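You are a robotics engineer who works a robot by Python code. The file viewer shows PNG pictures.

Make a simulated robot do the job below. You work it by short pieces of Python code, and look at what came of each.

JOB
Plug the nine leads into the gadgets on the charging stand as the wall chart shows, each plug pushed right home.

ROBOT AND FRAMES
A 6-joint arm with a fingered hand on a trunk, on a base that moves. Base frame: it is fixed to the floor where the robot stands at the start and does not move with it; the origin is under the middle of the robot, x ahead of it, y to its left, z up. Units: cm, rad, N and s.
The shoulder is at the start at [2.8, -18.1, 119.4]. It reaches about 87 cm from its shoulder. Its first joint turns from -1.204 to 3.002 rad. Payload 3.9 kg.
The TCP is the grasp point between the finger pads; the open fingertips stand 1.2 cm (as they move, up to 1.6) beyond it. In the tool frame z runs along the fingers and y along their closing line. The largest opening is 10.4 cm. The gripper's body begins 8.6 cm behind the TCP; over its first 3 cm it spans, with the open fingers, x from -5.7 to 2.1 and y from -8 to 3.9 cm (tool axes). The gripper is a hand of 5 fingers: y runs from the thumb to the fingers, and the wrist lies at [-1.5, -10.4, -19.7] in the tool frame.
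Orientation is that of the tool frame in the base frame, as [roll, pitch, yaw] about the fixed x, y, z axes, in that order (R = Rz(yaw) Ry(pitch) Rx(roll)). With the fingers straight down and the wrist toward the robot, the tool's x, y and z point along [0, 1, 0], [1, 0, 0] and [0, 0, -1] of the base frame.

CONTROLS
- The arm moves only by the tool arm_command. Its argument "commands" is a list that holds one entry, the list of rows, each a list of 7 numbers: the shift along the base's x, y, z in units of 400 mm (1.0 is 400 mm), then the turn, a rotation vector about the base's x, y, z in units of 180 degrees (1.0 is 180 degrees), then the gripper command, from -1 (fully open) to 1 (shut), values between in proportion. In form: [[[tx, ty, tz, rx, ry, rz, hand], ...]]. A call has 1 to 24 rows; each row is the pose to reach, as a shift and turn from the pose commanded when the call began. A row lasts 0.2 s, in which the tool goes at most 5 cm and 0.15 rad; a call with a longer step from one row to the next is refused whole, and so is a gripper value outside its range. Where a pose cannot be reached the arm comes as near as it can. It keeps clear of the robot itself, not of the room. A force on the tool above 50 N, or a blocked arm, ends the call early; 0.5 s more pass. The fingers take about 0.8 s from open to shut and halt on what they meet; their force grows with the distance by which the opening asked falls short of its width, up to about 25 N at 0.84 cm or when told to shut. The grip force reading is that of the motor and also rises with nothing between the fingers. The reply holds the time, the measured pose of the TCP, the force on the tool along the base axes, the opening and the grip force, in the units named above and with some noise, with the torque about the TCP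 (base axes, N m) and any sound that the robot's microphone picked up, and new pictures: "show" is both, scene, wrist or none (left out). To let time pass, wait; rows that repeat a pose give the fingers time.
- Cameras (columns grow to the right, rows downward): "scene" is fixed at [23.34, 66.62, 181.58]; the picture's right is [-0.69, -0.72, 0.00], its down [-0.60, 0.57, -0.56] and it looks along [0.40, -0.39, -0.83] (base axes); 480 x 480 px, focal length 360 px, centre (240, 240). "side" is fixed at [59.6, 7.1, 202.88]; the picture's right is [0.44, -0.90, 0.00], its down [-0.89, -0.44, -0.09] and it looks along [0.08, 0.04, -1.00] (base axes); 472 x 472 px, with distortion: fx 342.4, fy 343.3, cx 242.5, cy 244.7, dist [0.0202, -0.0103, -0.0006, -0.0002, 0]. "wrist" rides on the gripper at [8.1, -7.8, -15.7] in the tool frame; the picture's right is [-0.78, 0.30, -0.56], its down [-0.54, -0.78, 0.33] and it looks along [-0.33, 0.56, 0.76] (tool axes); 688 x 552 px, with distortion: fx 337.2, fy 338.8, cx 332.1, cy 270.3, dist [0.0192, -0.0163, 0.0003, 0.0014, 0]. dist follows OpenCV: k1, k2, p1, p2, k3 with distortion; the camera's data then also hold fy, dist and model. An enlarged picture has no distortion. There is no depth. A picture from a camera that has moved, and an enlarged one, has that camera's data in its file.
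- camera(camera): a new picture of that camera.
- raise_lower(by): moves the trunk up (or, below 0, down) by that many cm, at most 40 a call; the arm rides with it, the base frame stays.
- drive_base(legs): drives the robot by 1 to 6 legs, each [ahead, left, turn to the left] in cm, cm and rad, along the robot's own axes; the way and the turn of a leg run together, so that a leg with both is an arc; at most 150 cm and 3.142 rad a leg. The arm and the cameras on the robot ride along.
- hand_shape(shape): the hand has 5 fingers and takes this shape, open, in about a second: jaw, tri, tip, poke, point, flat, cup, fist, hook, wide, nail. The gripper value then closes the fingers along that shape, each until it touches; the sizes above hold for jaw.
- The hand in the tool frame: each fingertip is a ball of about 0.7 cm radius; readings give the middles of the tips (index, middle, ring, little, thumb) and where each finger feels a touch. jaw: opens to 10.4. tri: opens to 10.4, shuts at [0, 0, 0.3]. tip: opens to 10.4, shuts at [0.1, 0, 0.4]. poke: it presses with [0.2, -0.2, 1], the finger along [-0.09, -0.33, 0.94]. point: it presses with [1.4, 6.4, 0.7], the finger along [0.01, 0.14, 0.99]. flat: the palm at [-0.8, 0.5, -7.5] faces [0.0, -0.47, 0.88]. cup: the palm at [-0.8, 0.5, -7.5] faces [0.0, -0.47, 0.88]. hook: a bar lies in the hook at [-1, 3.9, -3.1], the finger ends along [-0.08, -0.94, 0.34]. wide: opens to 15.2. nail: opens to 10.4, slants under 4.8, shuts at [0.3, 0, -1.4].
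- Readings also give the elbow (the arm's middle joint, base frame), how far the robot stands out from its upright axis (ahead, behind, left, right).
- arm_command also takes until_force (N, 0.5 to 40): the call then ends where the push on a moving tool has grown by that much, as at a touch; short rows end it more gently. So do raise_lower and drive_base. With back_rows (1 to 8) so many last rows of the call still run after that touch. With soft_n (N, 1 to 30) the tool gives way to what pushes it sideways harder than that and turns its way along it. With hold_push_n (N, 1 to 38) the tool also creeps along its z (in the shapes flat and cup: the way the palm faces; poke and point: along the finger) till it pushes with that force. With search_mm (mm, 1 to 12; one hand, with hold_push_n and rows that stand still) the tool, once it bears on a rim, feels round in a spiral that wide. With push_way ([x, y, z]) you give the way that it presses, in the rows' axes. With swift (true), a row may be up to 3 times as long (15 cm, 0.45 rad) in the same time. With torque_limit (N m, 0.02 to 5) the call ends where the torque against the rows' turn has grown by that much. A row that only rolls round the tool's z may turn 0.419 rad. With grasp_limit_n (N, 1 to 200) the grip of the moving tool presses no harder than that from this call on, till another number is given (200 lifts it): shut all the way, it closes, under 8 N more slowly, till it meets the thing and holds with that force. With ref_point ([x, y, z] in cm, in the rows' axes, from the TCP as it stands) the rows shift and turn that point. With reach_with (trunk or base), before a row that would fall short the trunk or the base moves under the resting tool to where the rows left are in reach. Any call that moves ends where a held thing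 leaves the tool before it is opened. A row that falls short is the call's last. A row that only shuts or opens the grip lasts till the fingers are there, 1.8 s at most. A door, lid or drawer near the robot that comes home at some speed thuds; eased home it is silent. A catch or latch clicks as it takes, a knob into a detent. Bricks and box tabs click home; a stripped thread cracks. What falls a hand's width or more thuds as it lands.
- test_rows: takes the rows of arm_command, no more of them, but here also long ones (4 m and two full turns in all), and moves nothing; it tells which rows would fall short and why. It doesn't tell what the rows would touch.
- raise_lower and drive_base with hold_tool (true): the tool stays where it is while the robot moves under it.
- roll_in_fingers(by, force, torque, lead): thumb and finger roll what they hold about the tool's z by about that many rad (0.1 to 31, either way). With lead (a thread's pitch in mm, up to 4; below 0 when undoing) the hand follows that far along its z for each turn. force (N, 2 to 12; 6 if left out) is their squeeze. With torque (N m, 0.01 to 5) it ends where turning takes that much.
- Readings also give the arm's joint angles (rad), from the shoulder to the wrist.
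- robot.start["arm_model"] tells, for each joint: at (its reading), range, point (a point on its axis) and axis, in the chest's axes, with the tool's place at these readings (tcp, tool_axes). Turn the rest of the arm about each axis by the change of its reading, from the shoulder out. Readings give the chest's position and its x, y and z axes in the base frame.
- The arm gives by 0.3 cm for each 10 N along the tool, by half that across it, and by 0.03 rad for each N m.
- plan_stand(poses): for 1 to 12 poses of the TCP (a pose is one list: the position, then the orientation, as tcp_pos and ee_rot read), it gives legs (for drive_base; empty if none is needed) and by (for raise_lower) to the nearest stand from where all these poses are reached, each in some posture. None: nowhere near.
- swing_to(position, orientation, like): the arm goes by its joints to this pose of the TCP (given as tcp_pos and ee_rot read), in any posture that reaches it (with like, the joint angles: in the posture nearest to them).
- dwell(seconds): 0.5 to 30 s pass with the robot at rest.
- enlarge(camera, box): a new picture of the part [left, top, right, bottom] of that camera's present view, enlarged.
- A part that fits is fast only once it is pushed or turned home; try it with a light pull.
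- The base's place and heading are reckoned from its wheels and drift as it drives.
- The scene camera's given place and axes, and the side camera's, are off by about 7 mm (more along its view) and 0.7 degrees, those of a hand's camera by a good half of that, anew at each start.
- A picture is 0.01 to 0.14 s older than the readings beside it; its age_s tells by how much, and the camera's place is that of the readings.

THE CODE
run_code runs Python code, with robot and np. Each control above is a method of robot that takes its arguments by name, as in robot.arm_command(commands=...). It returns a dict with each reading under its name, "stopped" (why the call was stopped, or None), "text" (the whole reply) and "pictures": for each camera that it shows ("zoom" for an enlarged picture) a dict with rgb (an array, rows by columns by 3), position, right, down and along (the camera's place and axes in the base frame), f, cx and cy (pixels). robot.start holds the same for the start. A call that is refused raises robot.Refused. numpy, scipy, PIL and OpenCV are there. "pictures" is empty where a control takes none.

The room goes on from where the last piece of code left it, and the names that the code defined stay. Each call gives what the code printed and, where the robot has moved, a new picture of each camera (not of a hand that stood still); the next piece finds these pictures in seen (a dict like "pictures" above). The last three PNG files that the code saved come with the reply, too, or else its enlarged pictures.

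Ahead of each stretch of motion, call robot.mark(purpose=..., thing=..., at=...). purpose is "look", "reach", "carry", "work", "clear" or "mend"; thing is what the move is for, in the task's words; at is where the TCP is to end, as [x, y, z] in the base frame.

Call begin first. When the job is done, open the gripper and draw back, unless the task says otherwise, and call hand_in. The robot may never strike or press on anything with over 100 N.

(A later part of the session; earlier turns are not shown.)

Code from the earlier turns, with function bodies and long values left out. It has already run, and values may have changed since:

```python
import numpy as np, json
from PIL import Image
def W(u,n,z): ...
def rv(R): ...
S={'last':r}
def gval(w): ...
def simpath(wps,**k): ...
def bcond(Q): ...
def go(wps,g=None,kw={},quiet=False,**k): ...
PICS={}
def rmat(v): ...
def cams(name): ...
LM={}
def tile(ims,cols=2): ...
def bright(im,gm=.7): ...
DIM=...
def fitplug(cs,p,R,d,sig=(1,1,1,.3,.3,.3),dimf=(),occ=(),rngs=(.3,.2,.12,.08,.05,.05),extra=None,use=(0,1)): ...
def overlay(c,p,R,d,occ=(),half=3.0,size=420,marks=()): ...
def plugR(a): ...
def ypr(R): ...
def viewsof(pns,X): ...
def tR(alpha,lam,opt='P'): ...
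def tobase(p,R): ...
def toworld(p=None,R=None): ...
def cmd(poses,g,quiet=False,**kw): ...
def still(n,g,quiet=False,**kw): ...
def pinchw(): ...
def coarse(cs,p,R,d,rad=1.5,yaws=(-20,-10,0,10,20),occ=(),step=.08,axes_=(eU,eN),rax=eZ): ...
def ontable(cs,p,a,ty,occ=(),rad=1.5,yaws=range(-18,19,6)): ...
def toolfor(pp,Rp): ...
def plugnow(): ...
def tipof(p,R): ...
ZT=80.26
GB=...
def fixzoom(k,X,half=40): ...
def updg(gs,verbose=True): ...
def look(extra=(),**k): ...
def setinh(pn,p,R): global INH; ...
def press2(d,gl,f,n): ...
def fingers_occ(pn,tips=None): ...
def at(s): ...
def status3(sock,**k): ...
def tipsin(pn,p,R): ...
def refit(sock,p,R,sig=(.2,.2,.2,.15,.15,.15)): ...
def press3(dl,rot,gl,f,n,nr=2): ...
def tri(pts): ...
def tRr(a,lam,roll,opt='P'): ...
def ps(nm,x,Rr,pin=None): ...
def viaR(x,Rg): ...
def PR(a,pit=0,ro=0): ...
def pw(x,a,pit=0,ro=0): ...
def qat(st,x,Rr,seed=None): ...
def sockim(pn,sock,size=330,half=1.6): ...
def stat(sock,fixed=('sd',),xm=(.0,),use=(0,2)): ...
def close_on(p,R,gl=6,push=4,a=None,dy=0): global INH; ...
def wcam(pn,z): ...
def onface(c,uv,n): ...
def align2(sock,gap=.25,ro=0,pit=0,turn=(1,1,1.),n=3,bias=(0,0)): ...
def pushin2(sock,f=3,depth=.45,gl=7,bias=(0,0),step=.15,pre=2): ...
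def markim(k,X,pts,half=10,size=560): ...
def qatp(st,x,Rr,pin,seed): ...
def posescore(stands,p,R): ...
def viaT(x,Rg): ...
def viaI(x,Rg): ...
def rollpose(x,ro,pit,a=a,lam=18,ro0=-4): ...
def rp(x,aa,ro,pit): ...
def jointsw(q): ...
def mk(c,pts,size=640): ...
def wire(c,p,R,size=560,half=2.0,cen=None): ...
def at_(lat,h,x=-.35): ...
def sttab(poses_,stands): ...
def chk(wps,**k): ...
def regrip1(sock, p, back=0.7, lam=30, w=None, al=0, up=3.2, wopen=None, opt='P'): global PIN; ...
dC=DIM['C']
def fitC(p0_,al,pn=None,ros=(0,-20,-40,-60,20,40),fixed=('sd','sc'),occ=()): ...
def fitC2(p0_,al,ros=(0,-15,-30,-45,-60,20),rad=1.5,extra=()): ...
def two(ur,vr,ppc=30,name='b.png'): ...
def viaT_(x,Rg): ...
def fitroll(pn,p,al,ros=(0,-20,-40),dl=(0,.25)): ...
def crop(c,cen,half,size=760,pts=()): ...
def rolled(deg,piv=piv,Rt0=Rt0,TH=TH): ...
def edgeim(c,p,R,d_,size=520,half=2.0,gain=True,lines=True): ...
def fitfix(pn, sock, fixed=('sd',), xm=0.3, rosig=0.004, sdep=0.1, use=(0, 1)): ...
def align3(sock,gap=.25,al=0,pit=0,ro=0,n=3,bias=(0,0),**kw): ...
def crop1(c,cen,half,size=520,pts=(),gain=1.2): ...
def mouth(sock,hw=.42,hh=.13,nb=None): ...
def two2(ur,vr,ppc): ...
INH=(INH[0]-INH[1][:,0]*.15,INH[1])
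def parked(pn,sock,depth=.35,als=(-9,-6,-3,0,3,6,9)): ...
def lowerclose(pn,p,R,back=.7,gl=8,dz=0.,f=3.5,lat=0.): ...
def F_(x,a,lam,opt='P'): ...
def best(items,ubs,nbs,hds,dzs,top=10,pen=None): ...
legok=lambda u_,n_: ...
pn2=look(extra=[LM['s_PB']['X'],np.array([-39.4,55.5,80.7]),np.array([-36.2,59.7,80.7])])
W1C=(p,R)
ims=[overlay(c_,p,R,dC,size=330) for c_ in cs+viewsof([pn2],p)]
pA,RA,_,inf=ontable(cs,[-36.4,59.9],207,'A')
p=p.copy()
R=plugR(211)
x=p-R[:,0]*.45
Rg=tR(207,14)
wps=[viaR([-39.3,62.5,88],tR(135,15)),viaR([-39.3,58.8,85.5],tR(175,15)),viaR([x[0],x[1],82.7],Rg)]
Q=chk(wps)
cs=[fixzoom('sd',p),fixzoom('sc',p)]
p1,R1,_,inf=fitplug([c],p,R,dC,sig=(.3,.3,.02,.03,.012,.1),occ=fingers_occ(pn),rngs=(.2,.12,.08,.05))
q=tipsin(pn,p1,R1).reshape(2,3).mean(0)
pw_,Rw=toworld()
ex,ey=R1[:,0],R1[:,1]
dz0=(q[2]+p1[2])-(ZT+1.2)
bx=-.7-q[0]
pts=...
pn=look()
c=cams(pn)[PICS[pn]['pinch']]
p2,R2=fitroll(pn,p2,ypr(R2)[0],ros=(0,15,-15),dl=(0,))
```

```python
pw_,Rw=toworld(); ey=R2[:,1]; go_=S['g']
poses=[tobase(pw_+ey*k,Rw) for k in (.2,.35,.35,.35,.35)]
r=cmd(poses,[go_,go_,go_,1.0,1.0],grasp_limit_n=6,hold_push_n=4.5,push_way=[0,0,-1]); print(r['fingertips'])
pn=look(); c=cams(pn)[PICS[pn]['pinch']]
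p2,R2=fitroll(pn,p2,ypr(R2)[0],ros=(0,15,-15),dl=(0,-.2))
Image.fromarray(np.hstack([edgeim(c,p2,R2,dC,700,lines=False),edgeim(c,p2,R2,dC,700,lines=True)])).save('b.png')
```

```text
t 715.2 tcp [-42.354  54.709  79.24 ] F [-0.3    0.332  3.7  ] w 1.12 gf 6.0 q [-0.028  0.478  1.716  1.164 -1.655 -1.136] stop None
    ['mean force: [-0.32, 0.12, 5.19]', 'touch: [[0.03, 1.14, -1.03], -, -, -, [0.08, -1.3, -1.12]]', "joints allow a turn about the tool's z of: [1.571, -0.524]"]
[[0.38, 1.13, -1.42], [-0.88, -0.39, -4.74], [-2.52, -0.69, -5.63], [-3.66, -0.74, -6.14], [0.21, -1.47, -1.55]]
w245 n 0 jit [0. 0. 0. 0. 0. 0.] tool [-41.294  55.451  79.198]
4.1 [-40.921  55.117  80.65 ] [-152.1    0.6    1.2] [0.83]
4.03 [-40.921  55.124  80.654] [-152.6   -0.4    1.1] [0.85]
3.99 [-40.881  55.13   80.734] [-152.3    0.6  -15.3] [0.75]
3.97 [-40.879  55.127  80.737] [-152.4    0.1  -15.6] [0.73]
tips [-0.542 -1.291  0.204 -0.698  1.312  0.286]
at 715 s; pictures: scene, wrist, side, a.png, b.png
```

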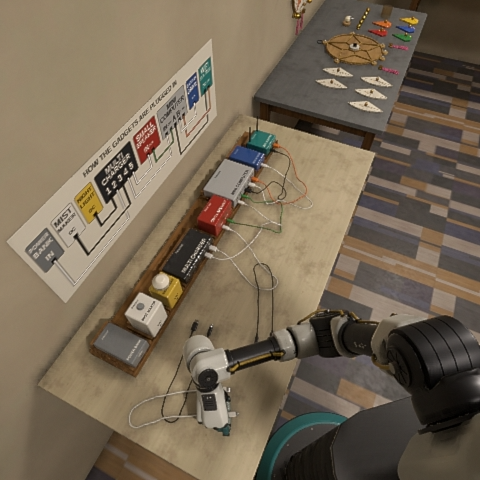

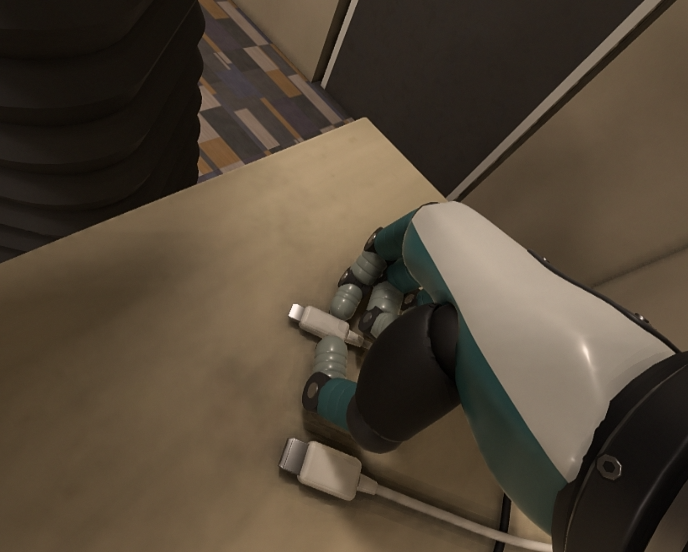

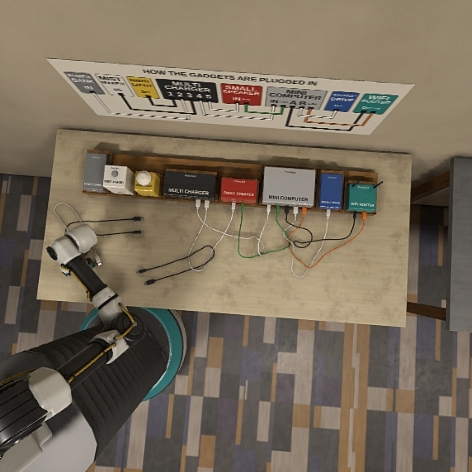

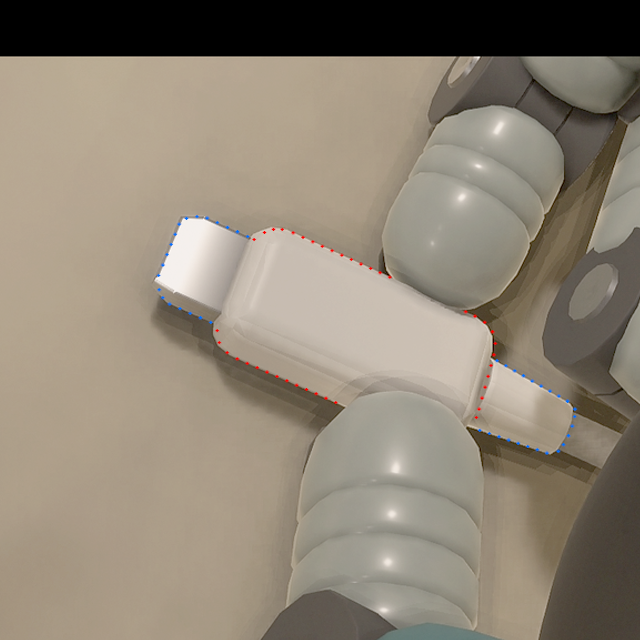

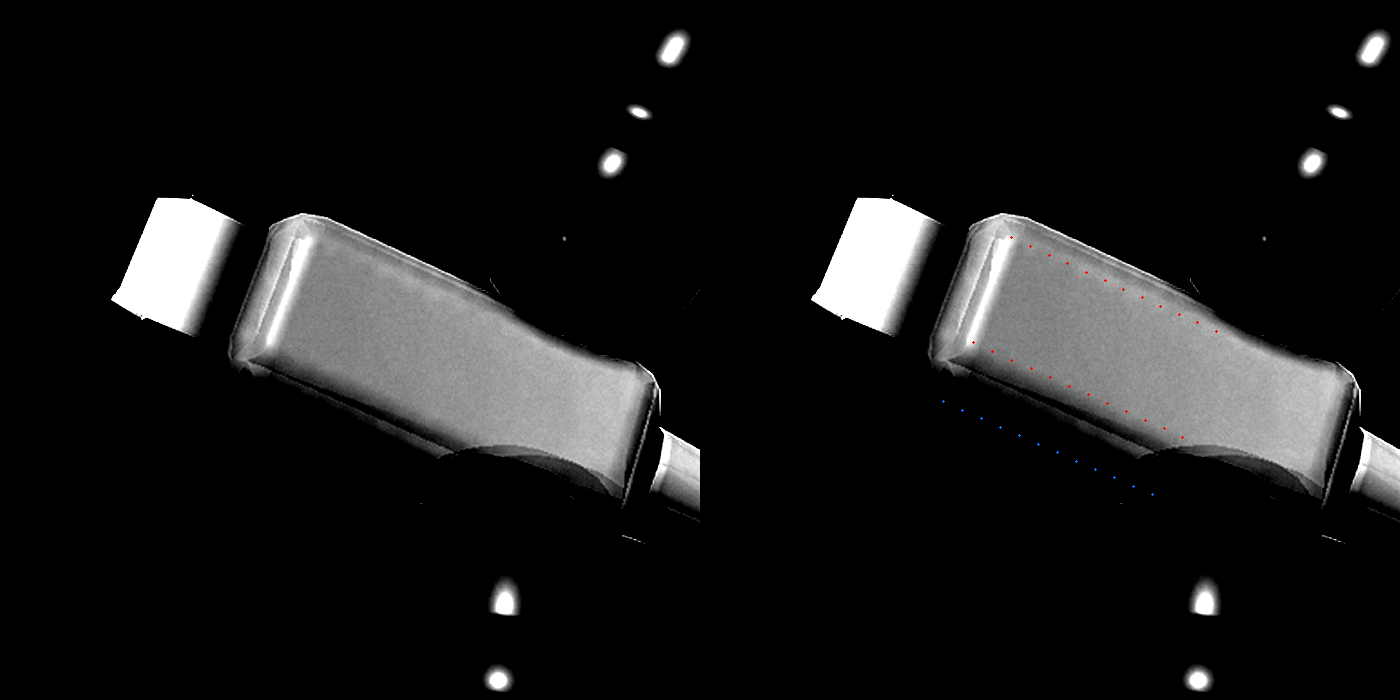

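```python
r=still(3,1.0,grasp_limit_n=6,hold_push_n=2.5,push_way=[0,0,-1]); print(r['fingertips'])
pn=look(verbose=False); p2,R2=fitroll(pn,p2,ypr(R2)[0],ros=(0,),dl=(0,)); setinh(pn,p2,R2); print(INH[0])
p,R=plugnow(); a_=ypr(R)[0]%360; X=LM['s_PB']['X']; Lt=dC['L']/2+dC['ml']
pe=X+[0,-.9,0.1]-PR(0,1,0)[:,0]*Lt
wps=[pw(p+[0,0,1.4],a_,0,0),pw([-41.3,56.5,84],175,0,0),pw([-42,60.5,85],130,0,0),pw([-42.5,66,85.2],82,0,0),pw([-41,72.5,85.2],36,0,0),pw(pe+[-.3,-2.2,.3],5,0,0),pw(pe,0,1,0)]
Q=chk(wps,vmax=3.0)
```

```text
t 716.4 tcp [-42.246  54.656  79.3  ] F [ 0.563 -0.757  2.6  ] w 0.86 gf 3.9 q [-0.028  0.478  1.714  1.166 -1.656 -1.134] stop None
    ['mean force: [-0.13, 0.45, 3.21]', 'touch: [[0.07, 0.9, -1.13], -, -, -, [0.25, -0.75, -1.52]]', "joints allow a turn about the tool's z of: [1.571, -0.524]"]
[[0.38, 1.13, -1.42], [-0.91, -0.27, -5.56], [-2.48, -0.59, -6.32], [-3.6, -0.7, -6.83], [0.36, -1.24, -1.66]]
3.98 [-40.888  55.073  80.658] [-153.3    0.     1.9] [0.83]
tips [-0.526 -1.244  0.205 -0.616  1.126  0.431]
[ 0.809 -0.121 -1.294]
rows 29 err 0.0001 margin 0.33 min|j6| 0.88 maxstep 0.16 end [ 0.548  0.16   0.877 -0.532 -1.659  2.246]
cond [-0.37 -0.36 -0.35 -0.34 -0.32 -0.31 -0.3  -0.3  -0.3  -0.31 -0.31 -0.33 -0.34 -0.35 -0.36 -0.38 -0.39 -0.4  -0.41 -0.41 -0.42 -0.43 -0.44 -0.45 -0.46 -0.45
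 -0.42 -0.38 -0.33 -0.28] q2min 0.08 body 0.07
would fall short: row 21, 22, 23, 24 (row 21: the arm is stretched; short by 0.6 cm and 2.845 rad; another posture of the arm reaches the last pose; with reach_with the robot looks for a place from which the rows are in reach)
fingertips at the last pose, as n
at 716 s; pictures: scene, wrist, side, a.png
```

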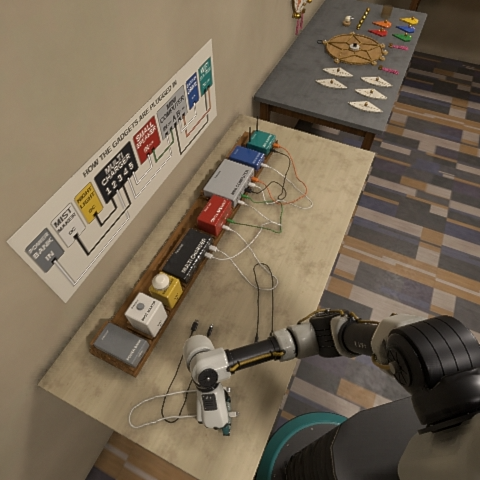

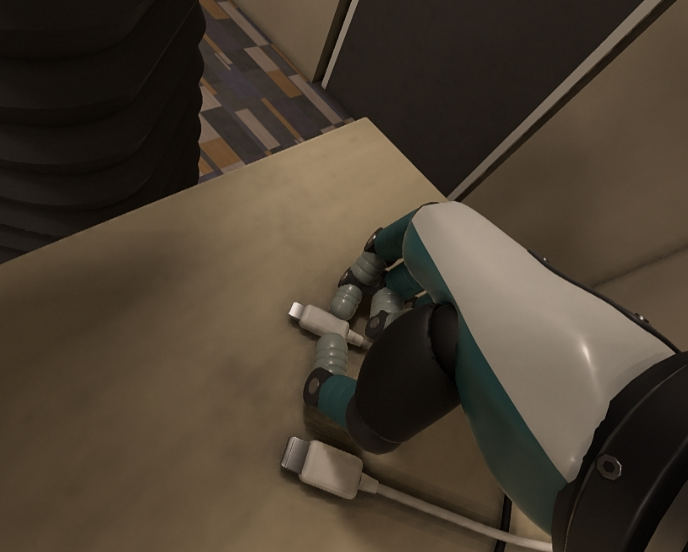

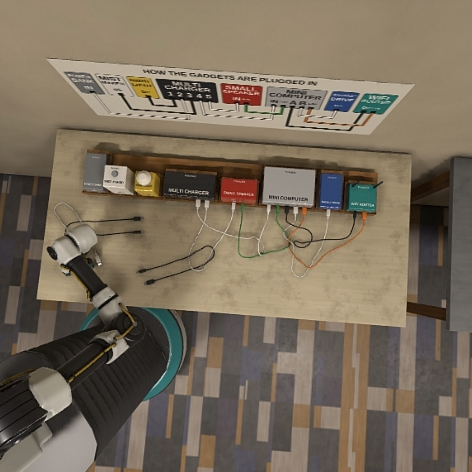

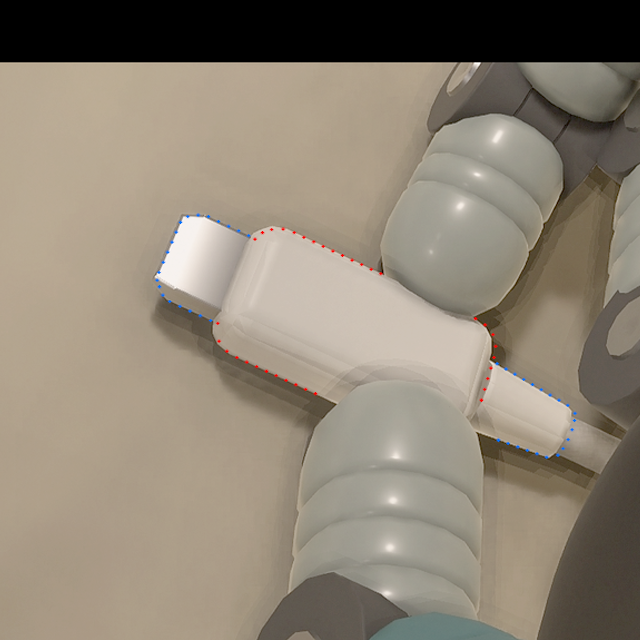

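```python
wps=[pw(p+[0,0,1.4],a_,0,0),pw([-41.2,56.5,84],175,0,0),pw([-41,60.5,85],130,0,0),pw([-40.5,65.5,85.2],88,0,0)]
wps2=[pw([-39,72,85.2],40,0,0),pw(pe+[0,-2.2,.3],6,0,0),pw(pe,0,1,0)]
Q=chk(wps,vmax=3.0); _=simpath(wps+wps2,vmax=3.0); print(np.round(_[:,1]+.10+.4*np.clip(_[:,0]-.25,-.4,.35),2))
assert bcond(Q).max()<-.08
robot.mark(purpose='carry',thing='white lead, small plug to the power bank',at=list(wps2[-1][0]))
r=go(wps,1.0,vmax=3.0)
if r['gripper_width']>.6:
    Q=chk(wps2,vmax=3.0); assert bcond(Q).max()<-.08
    r=go(wps2,1.0,vmax=3.0)
    updg(['PB']); pn=mouth('PB'); p,R=fitfix(pn,'PB',use=(0,1,2),xm=0,rosig=.06)
```

```text
rows 17 err 0.0001 margin 0.35 min|j6| 0.84 maxstep 0.17 end [-0.293  0.3    1.965 -0.111 -1.05   1.008]
cond [-0.37 -0.36 -0.35 -0.34 -0.32 -0.31 -0.3  -0.29 -0.29 -0.3  -0.31 -0.32 -0.33 -0.34 -0.35 -0.37 -0.38 -0.39] q2min 0.30 body 0.24
every row is in reach
fingertips at the last pose, as now bent (base frame): [[46.3, 62.5, 85.2], [45.7, 59.9, 88.9], [46.2, 58.2, 89.2], [46.4, 57.0, 89.5], [44.2, 61.5, 85.3]]
rows 29 err 0.0001 margin 0.33 min|j6| 0.84 maxstep 0.17 end [ 0.548  0.16   0.877 -0.532 -1.659  2.246]
[0.47 0.51 0.54 0.57 0.61 0.63 0.65 0.66 0.65 0.63 0.59 0.54 0.49 0.43 0.38 0.32 0.27 0.22 0.18 0.15 0.13 0.13 0.14 0.15 0.18 0.2  0.24 0.28 0.34 0.38]
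t 720.5 tcp [-41.314  64.963  83.89 ] F [ 0.668  0.061 -0.2  ] w 0.87 gf 3.5 q [-0.295  0.293  1.977 -0.12  -1.061  1.005] stop None
    ['touch: [[0.35, 0.46, -1.32], -, -, -, [0.15, -0.7, -1.49]]', "joints allow a turn about the tool's z of: [1.396, -2.967]"]
rows 12 err 0.0001 margin 0.33 min|j6| 1.05 maxstep 0.17 end [ 0.55   0.162  0.875 -0.532 -1.658  2.246]
cond [-0.39 -0.39 -0.4  -0.41 -0.42 -0.43 -0.44 -0.45 -0.45 -0.43 -0.39 -0.33 -0.28] q2min 0.13 body 0.13
every row is in reach
fingertips at the last pose, as now bent (base frame): [[59.4, 64.9, 84.2], [56.9, 65.5, 88.0], [55.1, 65.1, 88.3], [53.9, 64.7, 88.5], [58.3, 67.1, 84.3]]
t 724.0 tcp [-40.085  79.029  82.79 ] F [ 0.093 -0.036 -1.1  ] w 0.87 gf 3.2 q [ 0.538  0.157  0.901 -0.541 -1.676  2.241] stop None
    ['touch: [[0.32, 0.5, -1.37], -, -, -, [0.15, -0.75, -1.4]]', "joints allow a turn about the tool's z of: [0.873, -4.363]"]
PB shift [-0.008  0.002] turn -0.05 deg 3
plug [-38.354  80.185  84.194] [3.7 0.4 0.8] [0.8, 0.35] inhand [ 0.782 -0.148 -1.196] tips [-0.635 -1.195  0.209 -0.655  1.176  0.267] tip-socket [-0.08  -0.897 -0.044]
at 724 s; pictures: scene, wrist, side, b.png, a.png
```

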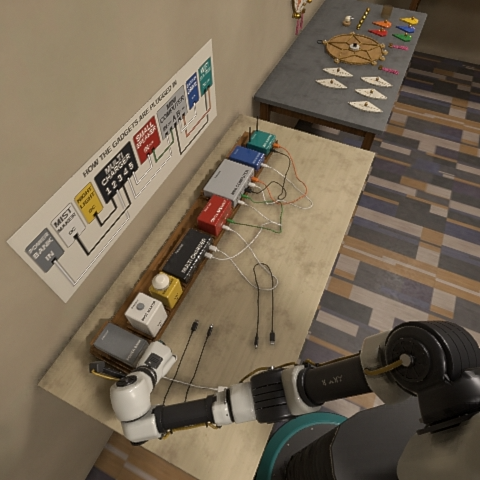

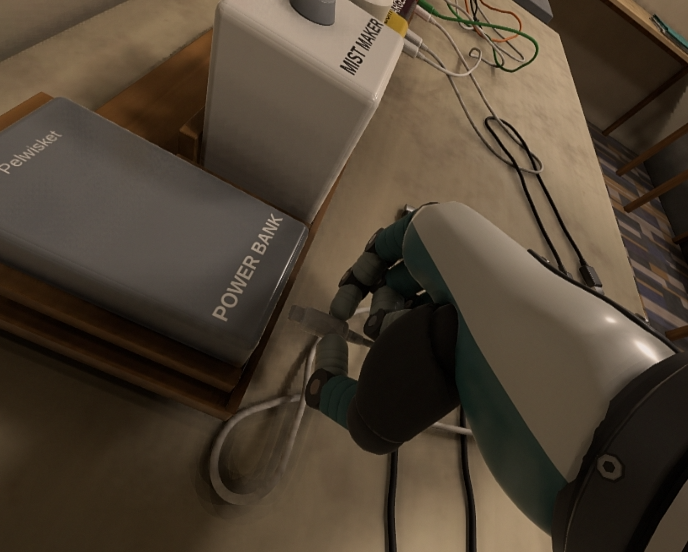

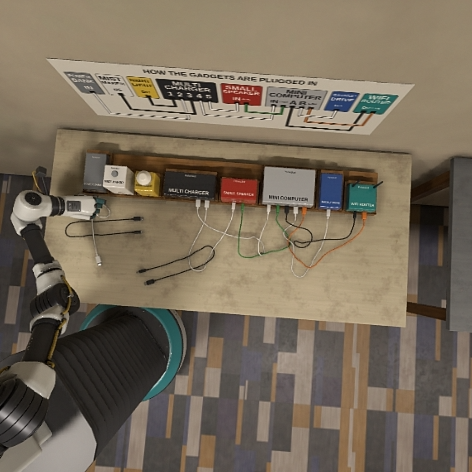

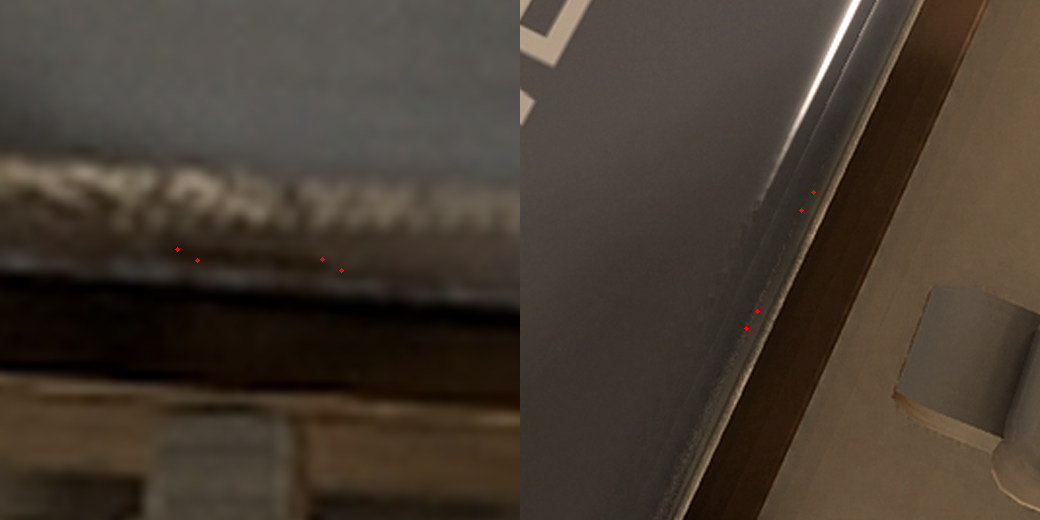

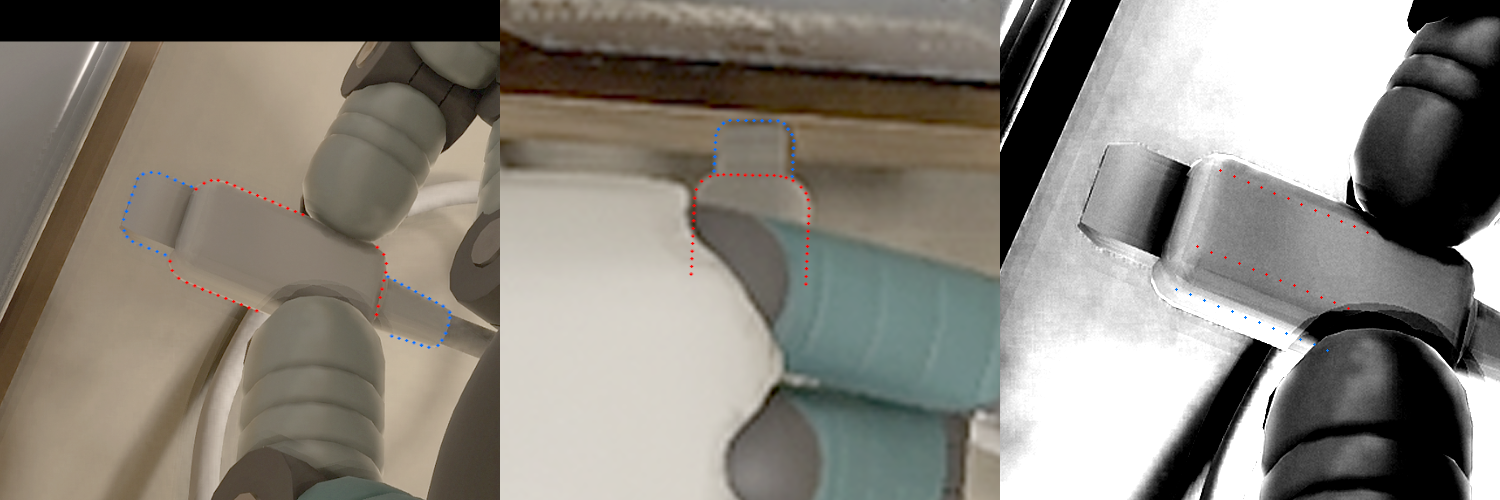

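```python
robot.mark(purpose='work',thing='white lead, small plug into the power bank',at=list(W(-38.4,80.8,82.9)))
r=align3('PB',gap=.2,al=0,pit=0,ro=0,n=4,bias=(0.0,0.02))
print('tip-socket',tipof(*plugnow())-X)
pn=mouth('PB'); p,R=fitfix(pn,'PB',use=(0,1,2),xm=1.2,rosig=.04)
```

```text
t 724.9 tcp [-40.157  79.475  83.02 ] F [-0.13  -0.057 -0.3  ] w 0.87 gf 2.6 q [ 0.602  0.157  0.796 -0.536 -1.682  2.302] stop None
    ['touch: [[0.24, 0.49, -1.31], -, -, -, [0.26, -0.73, -1.48]]', "joints allow a turn about the tool's z of: [0.524, -4.189]"]
tip-socket [ 0.004 -0.424  0.174]
plug [-38.411  80.73   84.301] [-0.5 -1.3  0. ] [0.85, 0.82] inhand [ 0.781 -0.136 -1.168] tips [-0.633 -1.189  0.216 -0.677  1.182  0.284] tip-socket [ 0.009 -0.349  0.005]
at 725 s; pictures: scene, wrist, side, b.png, a.png
```

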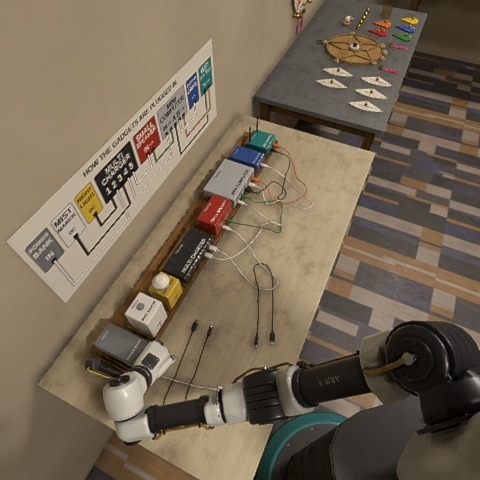

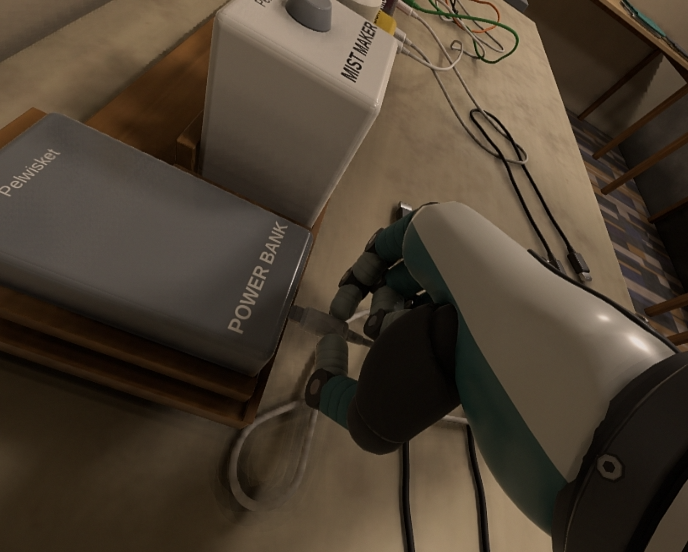

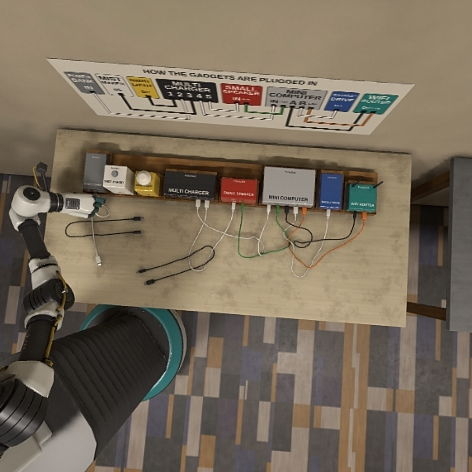

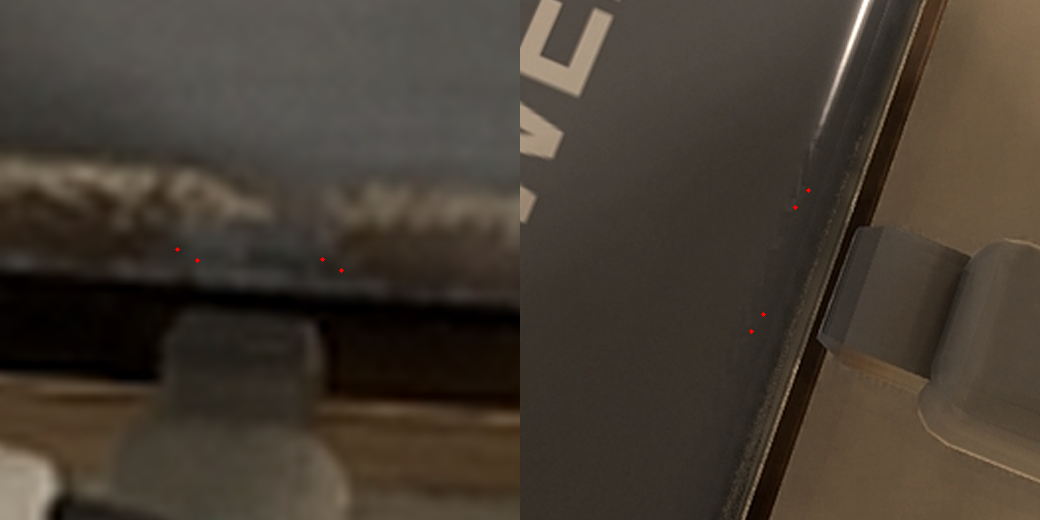

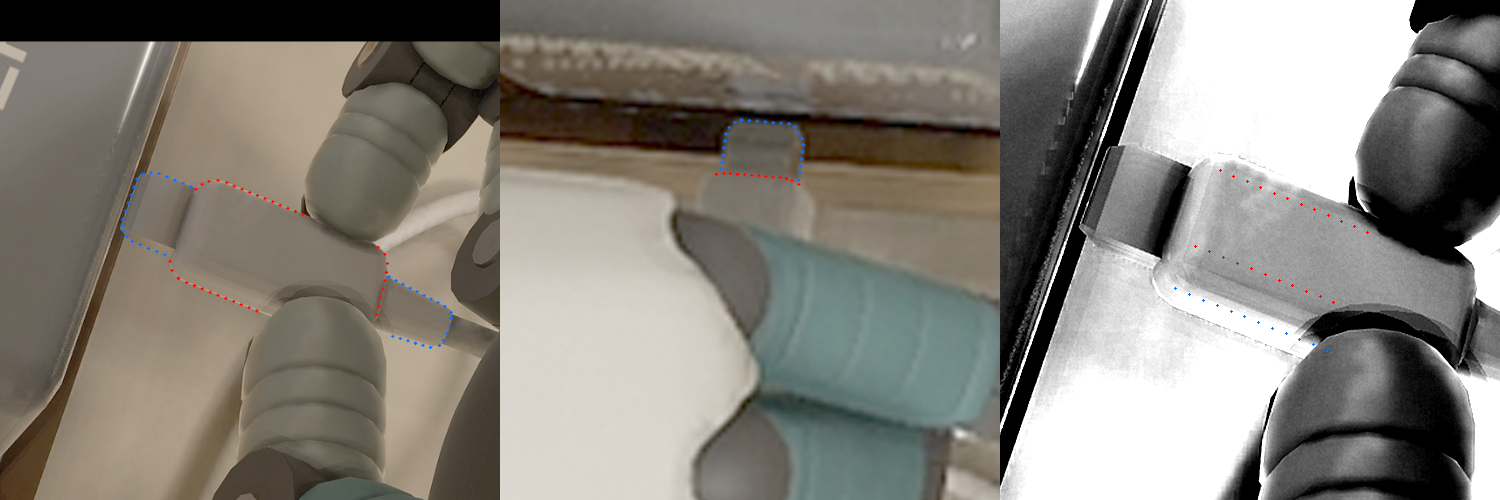

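```python
pw_,Rw=toworld(); poses=[tobase(pw_+np.array([0,y,0]),Rw) for y in (.12,.24,.34,.44,.54,.64)]
r=cmd(poses,1.0,until_force=3.5,grasp_limit_n=7)
print('tip-socket',tipof(*plugnow())-X)
pn=mouth('PB'); p,R=fitfix(pn,'PB',use=(0,1,2),xm=1.0,rosig=.04)
```

```text
t 726.6 tcp [-40.002  80.091  82.9  ] F [ 0.306 -3.34   0.8  ] w 0.79 gf 5.8 q [ 0.63   0.162  0.742 -0.534 -1.655  2.309] stop None
    ['touch: [[0.15, 0.54, -1.24], -, -, -, [0.15, -0.73, -1.28]]', "joints allow a turn about the tool's z of: [0.524, -4.189]"]
tip-socket [ 0.169  0.265 -0.115]
plug [-38.393  81.118  84.177] [-0.3 -8.1  0.9] [0.93, 0.8] inhand [ 0.524 -0.159 -1.208] tips [-0.323 -1.13   0.255 -0.365  1.203  0.31 ] tip-socket [ 0.018  0.021 -0.352]
at 727 s; pictures: scene, wrist, side, b.png, a.png
```

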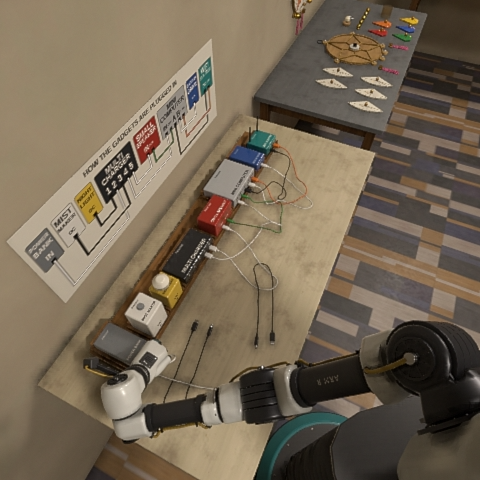

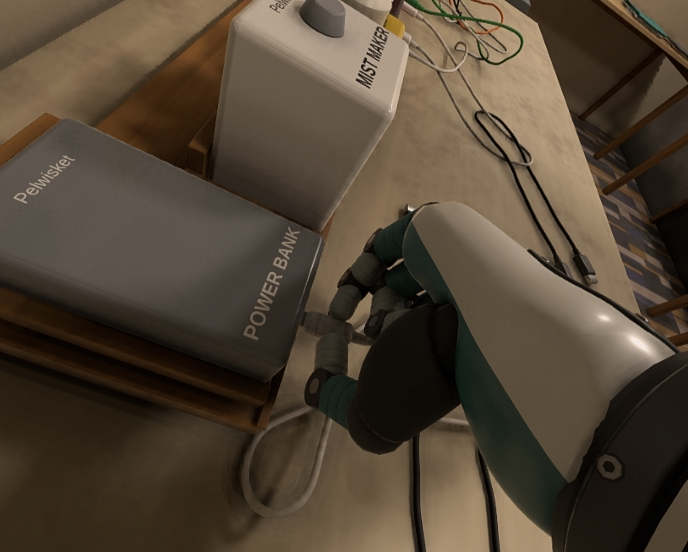

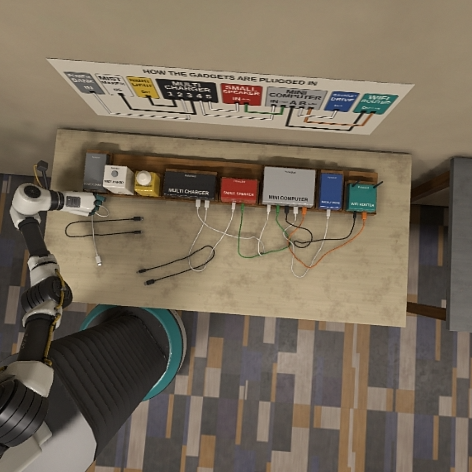

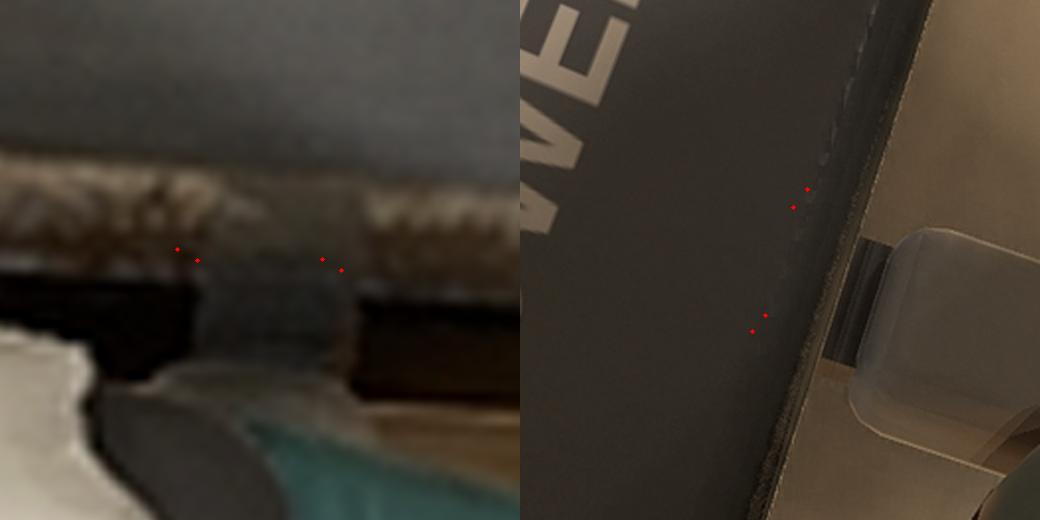

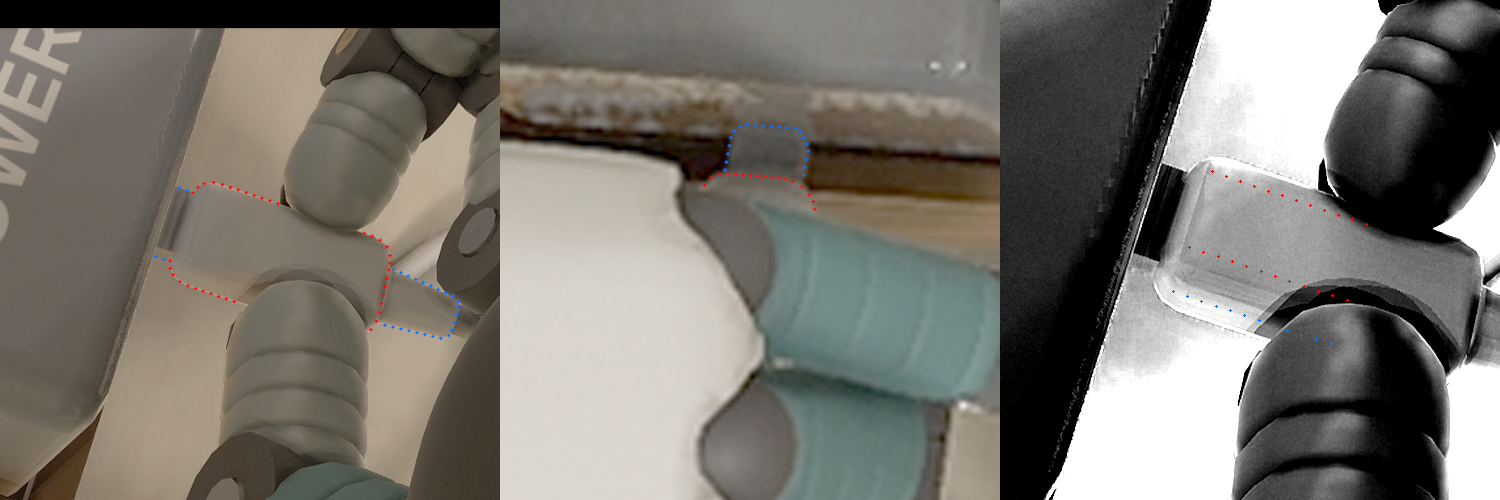

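```python
def realign(sock,gap=.15,al=0,pit=0,ro=0,bias=(0,0),out=.45,**kw):
    d_=DIM[S['ty']]; p,R=plugnow(); X=LM['s_'+sock]['X']; t0=tipof(p,R); Lt=d_['L']/2+d_['ml']; w=rv(R.T@PR(al,pit,ro)); te=X+[bias[0],0,bias[1]]; poses=[]
    for k,g_ in [(0,out*.7),(.4,out),(.8,out),(1,out*.85),(1,(out+gap)/2),(1,gap),(1,gap)]:
        Rk=R@rmat(w*k); t=t0+(te-t0)*k; t[1]=X[1]-g_; poses.append(tobase(*toolfor(t-Rk[:,0]*Lt,Rk)))
    return cmd(poses,S['g'],**kw)
r=realign('PB',gap=.15,bias=(0,.04))
print('tip-socket',tipof(*plugnow())-X)
updg(['PB']); X=LM['s_PB']['X']; pn=mouth('PB'); p,R=fitfix(pn,'PB',use=(0,1,2),xm=1.0,rosig=.04)
```

```text
t 728.2 tcp [-40.209  80.14   83.05 ] F [ 0.093 -0.036 -0.3  ] w 0.7 gf 3.0 q [ 0.545  0.14   0.848 -0.623 -1.616  2.4  ] stop None
    ['touch: [[0.36, 0.51, -1.31], -, -, -, [0.3, -0.82, -1.42]]', "joints allow a turn about the tool's z of: [0.698, -5.061]"]
tip-socket [-0.221 -0.079  0.083]
PB shift [-0.008  0.005] turn -0.06 deg 3
plug [-38.466  81.041  84.234] [-3.8  2.5  0.7] [0.87, 0.74] inhand [ 0.621 -0.18  -1.168] tips [-0.467 -1.158  0.272 -0.544  1.265  0.24 ] tip-socket [ 0.066 -0.046  0.069]
at 728 s; pictures: scene, wrist, side, b.png, a.png
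```

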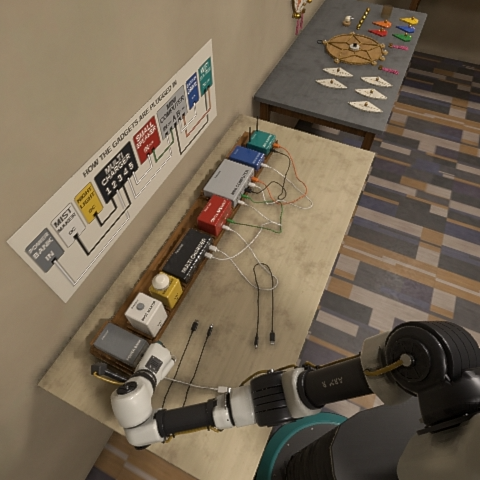

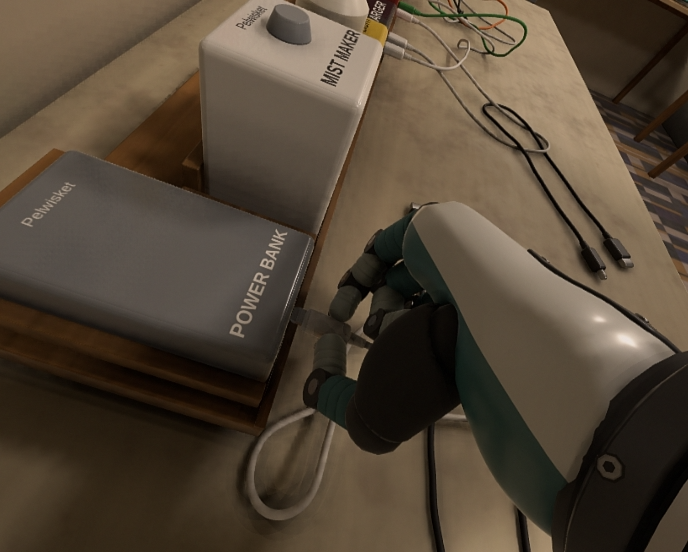

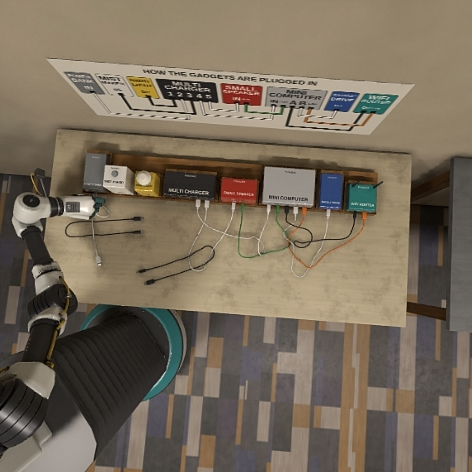

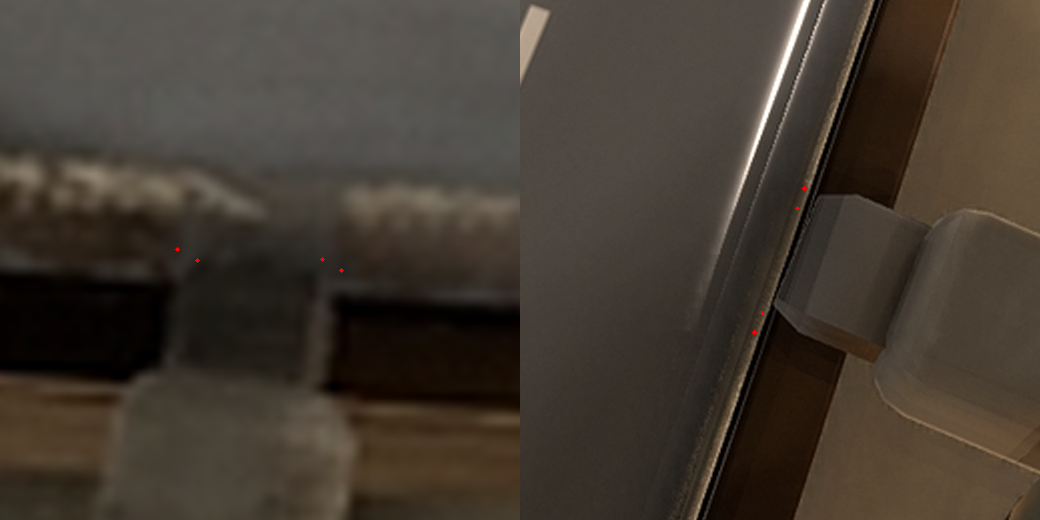

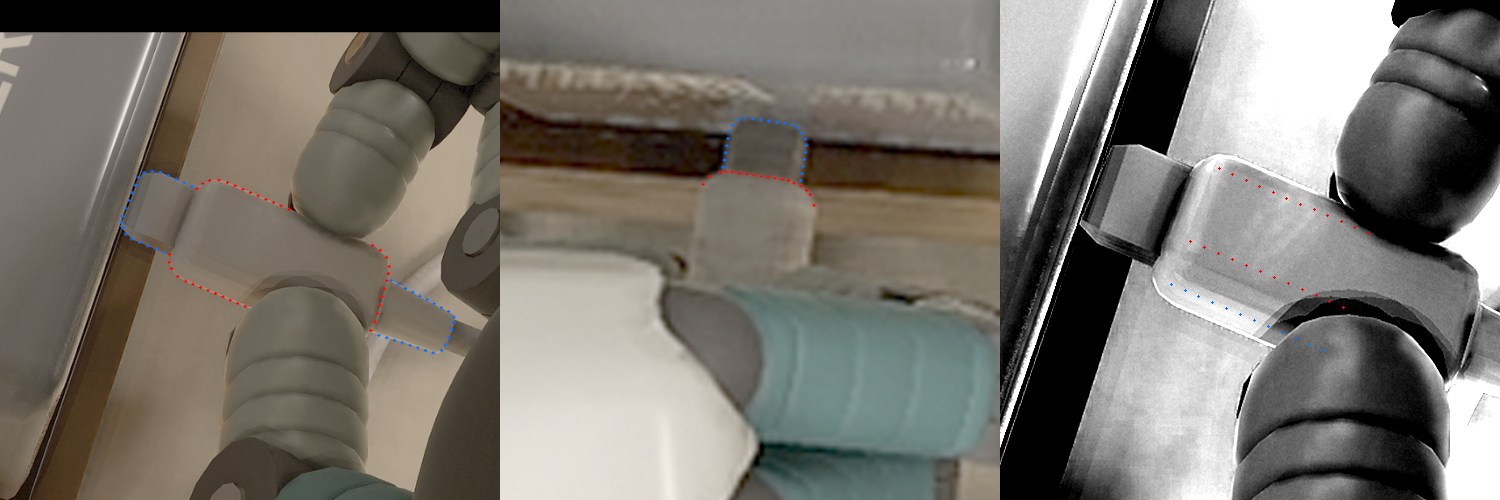

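```python
pw_,Rw=toworld(); poses=[tobase(pw_+np.array([-.02,y,0]),Rw) for y in (.07,.14,.21,.28,.35)]
r=cmd(poses,1.0,until_force=4,grasp_limit_n=7)
print('tip-socket',tipof(*plugnow())-X)
pn=mouth('PB'); p,R=fitfix(pn,'PB',use=(0,1,2),xm=1.0,rosig=.04)
```

```text
t 729.6 tcp [-40.194  80.37   82.91 ] F [ 1.197 -3.258  0.2  ] w 0.82 gf 7.3 q [ 0.555  0.141  0.831 -0.621 -1.609  2.402] stop None
    ['touch: [[0.18, 0.54, -1.16], -, -, -, [0.09, -0.74, -1.34]]', "joints allow a turn about the tool's z of: [0.698, -5.061]"]
tip-socket [ 0.092  0.181 -0.067]
plug [-38.449  81.164  84.299] [-2.9  0.8  1.1] [0.92, 0.8] inhand [ 0.527 -0.164 -1.234] tips [-0.288 -1.068  0.356 -0.446  1.17   0.227] tip-socket [0.053 0.08  0.076]
at 730 s; pictures: scene, wrist, side, b.png, a.png
```

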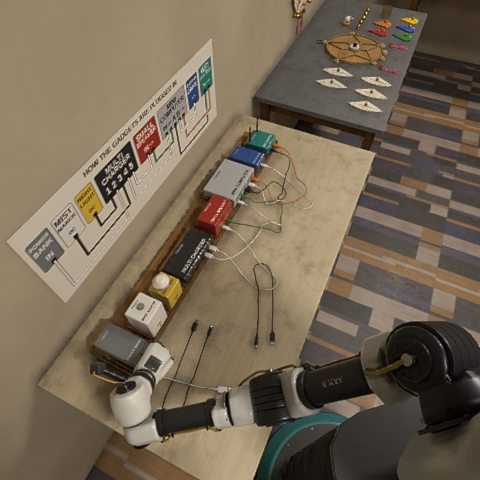

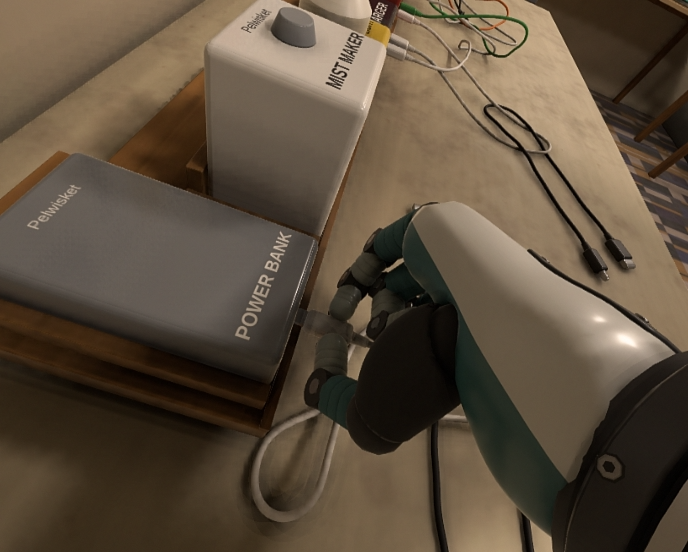

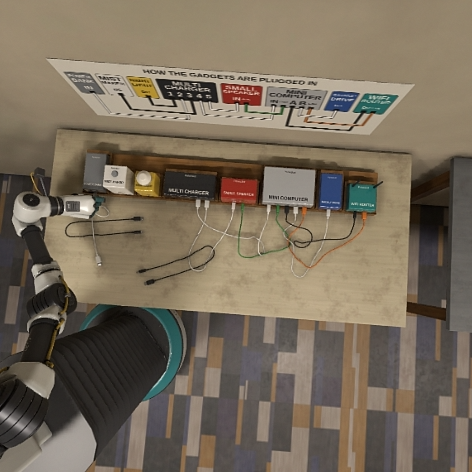

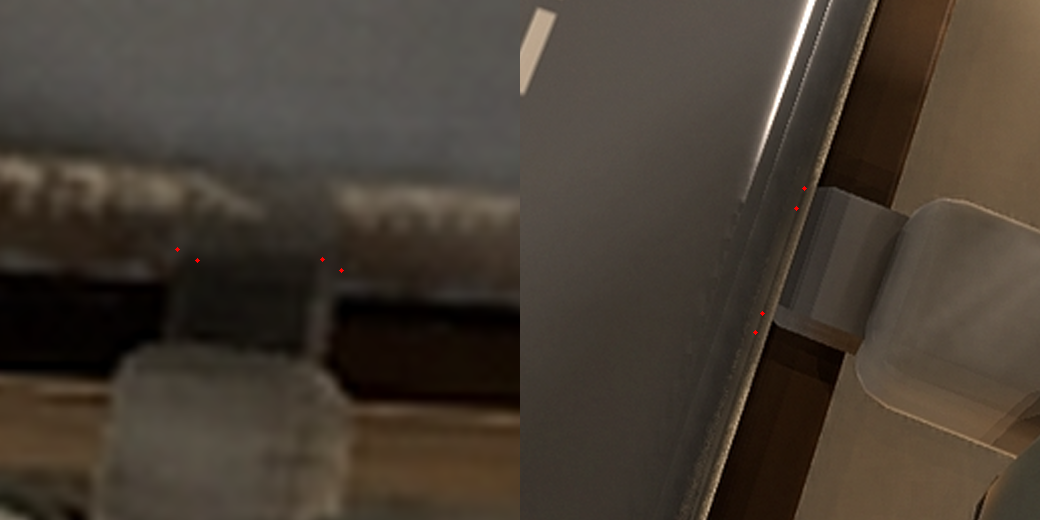

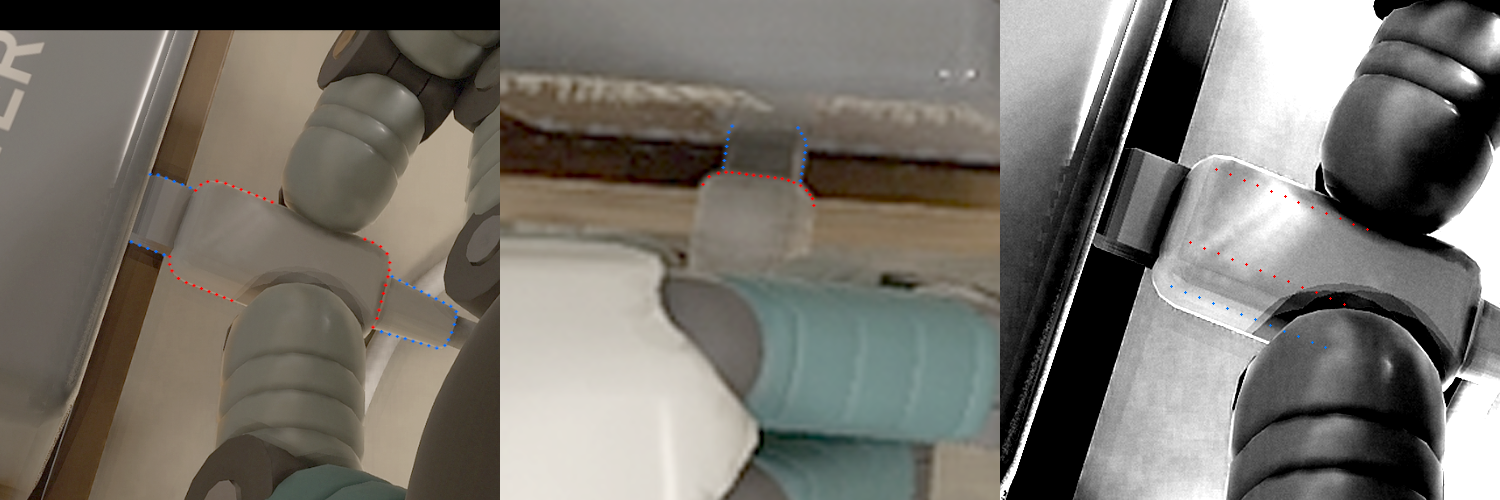

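```python
r=press2((.03,-.02),16,10,7)
updg(['PB']); X=LM['s_PB']['X']; pn=mouth('PB'); INH=(INH[0]-INH[1][:,0]*.2,INH[1]); p,R=fitfix(pn,'PB',use=(0,2),xm=.6,rosig=.04)
```

```text
t 731.2 tcp [-40.171  80.759  82.93 ] F [ 0.465 -8.984  1.2  ] mean [ 0.159 -6.632  0.03 ] gf 15.9 tips [0.26, 0.91, -1.34] [0.18, -1.21, -1.54] [] None
PB shift [-0.009  0.101] turn -0.06 deg 3
plug [-38.403  81.441  84.225] [-1.   3.2  1.1] [0.84, 0.89] inhand [ 0.413 -0.135 -1.271] tips [-0.305 -1.006  0.277 -0.354  1.125  0.286] tip-socket [0.035 0.261 0.085]
at 731 s; pictures: scene, wrist, side, b.png, a.png
```

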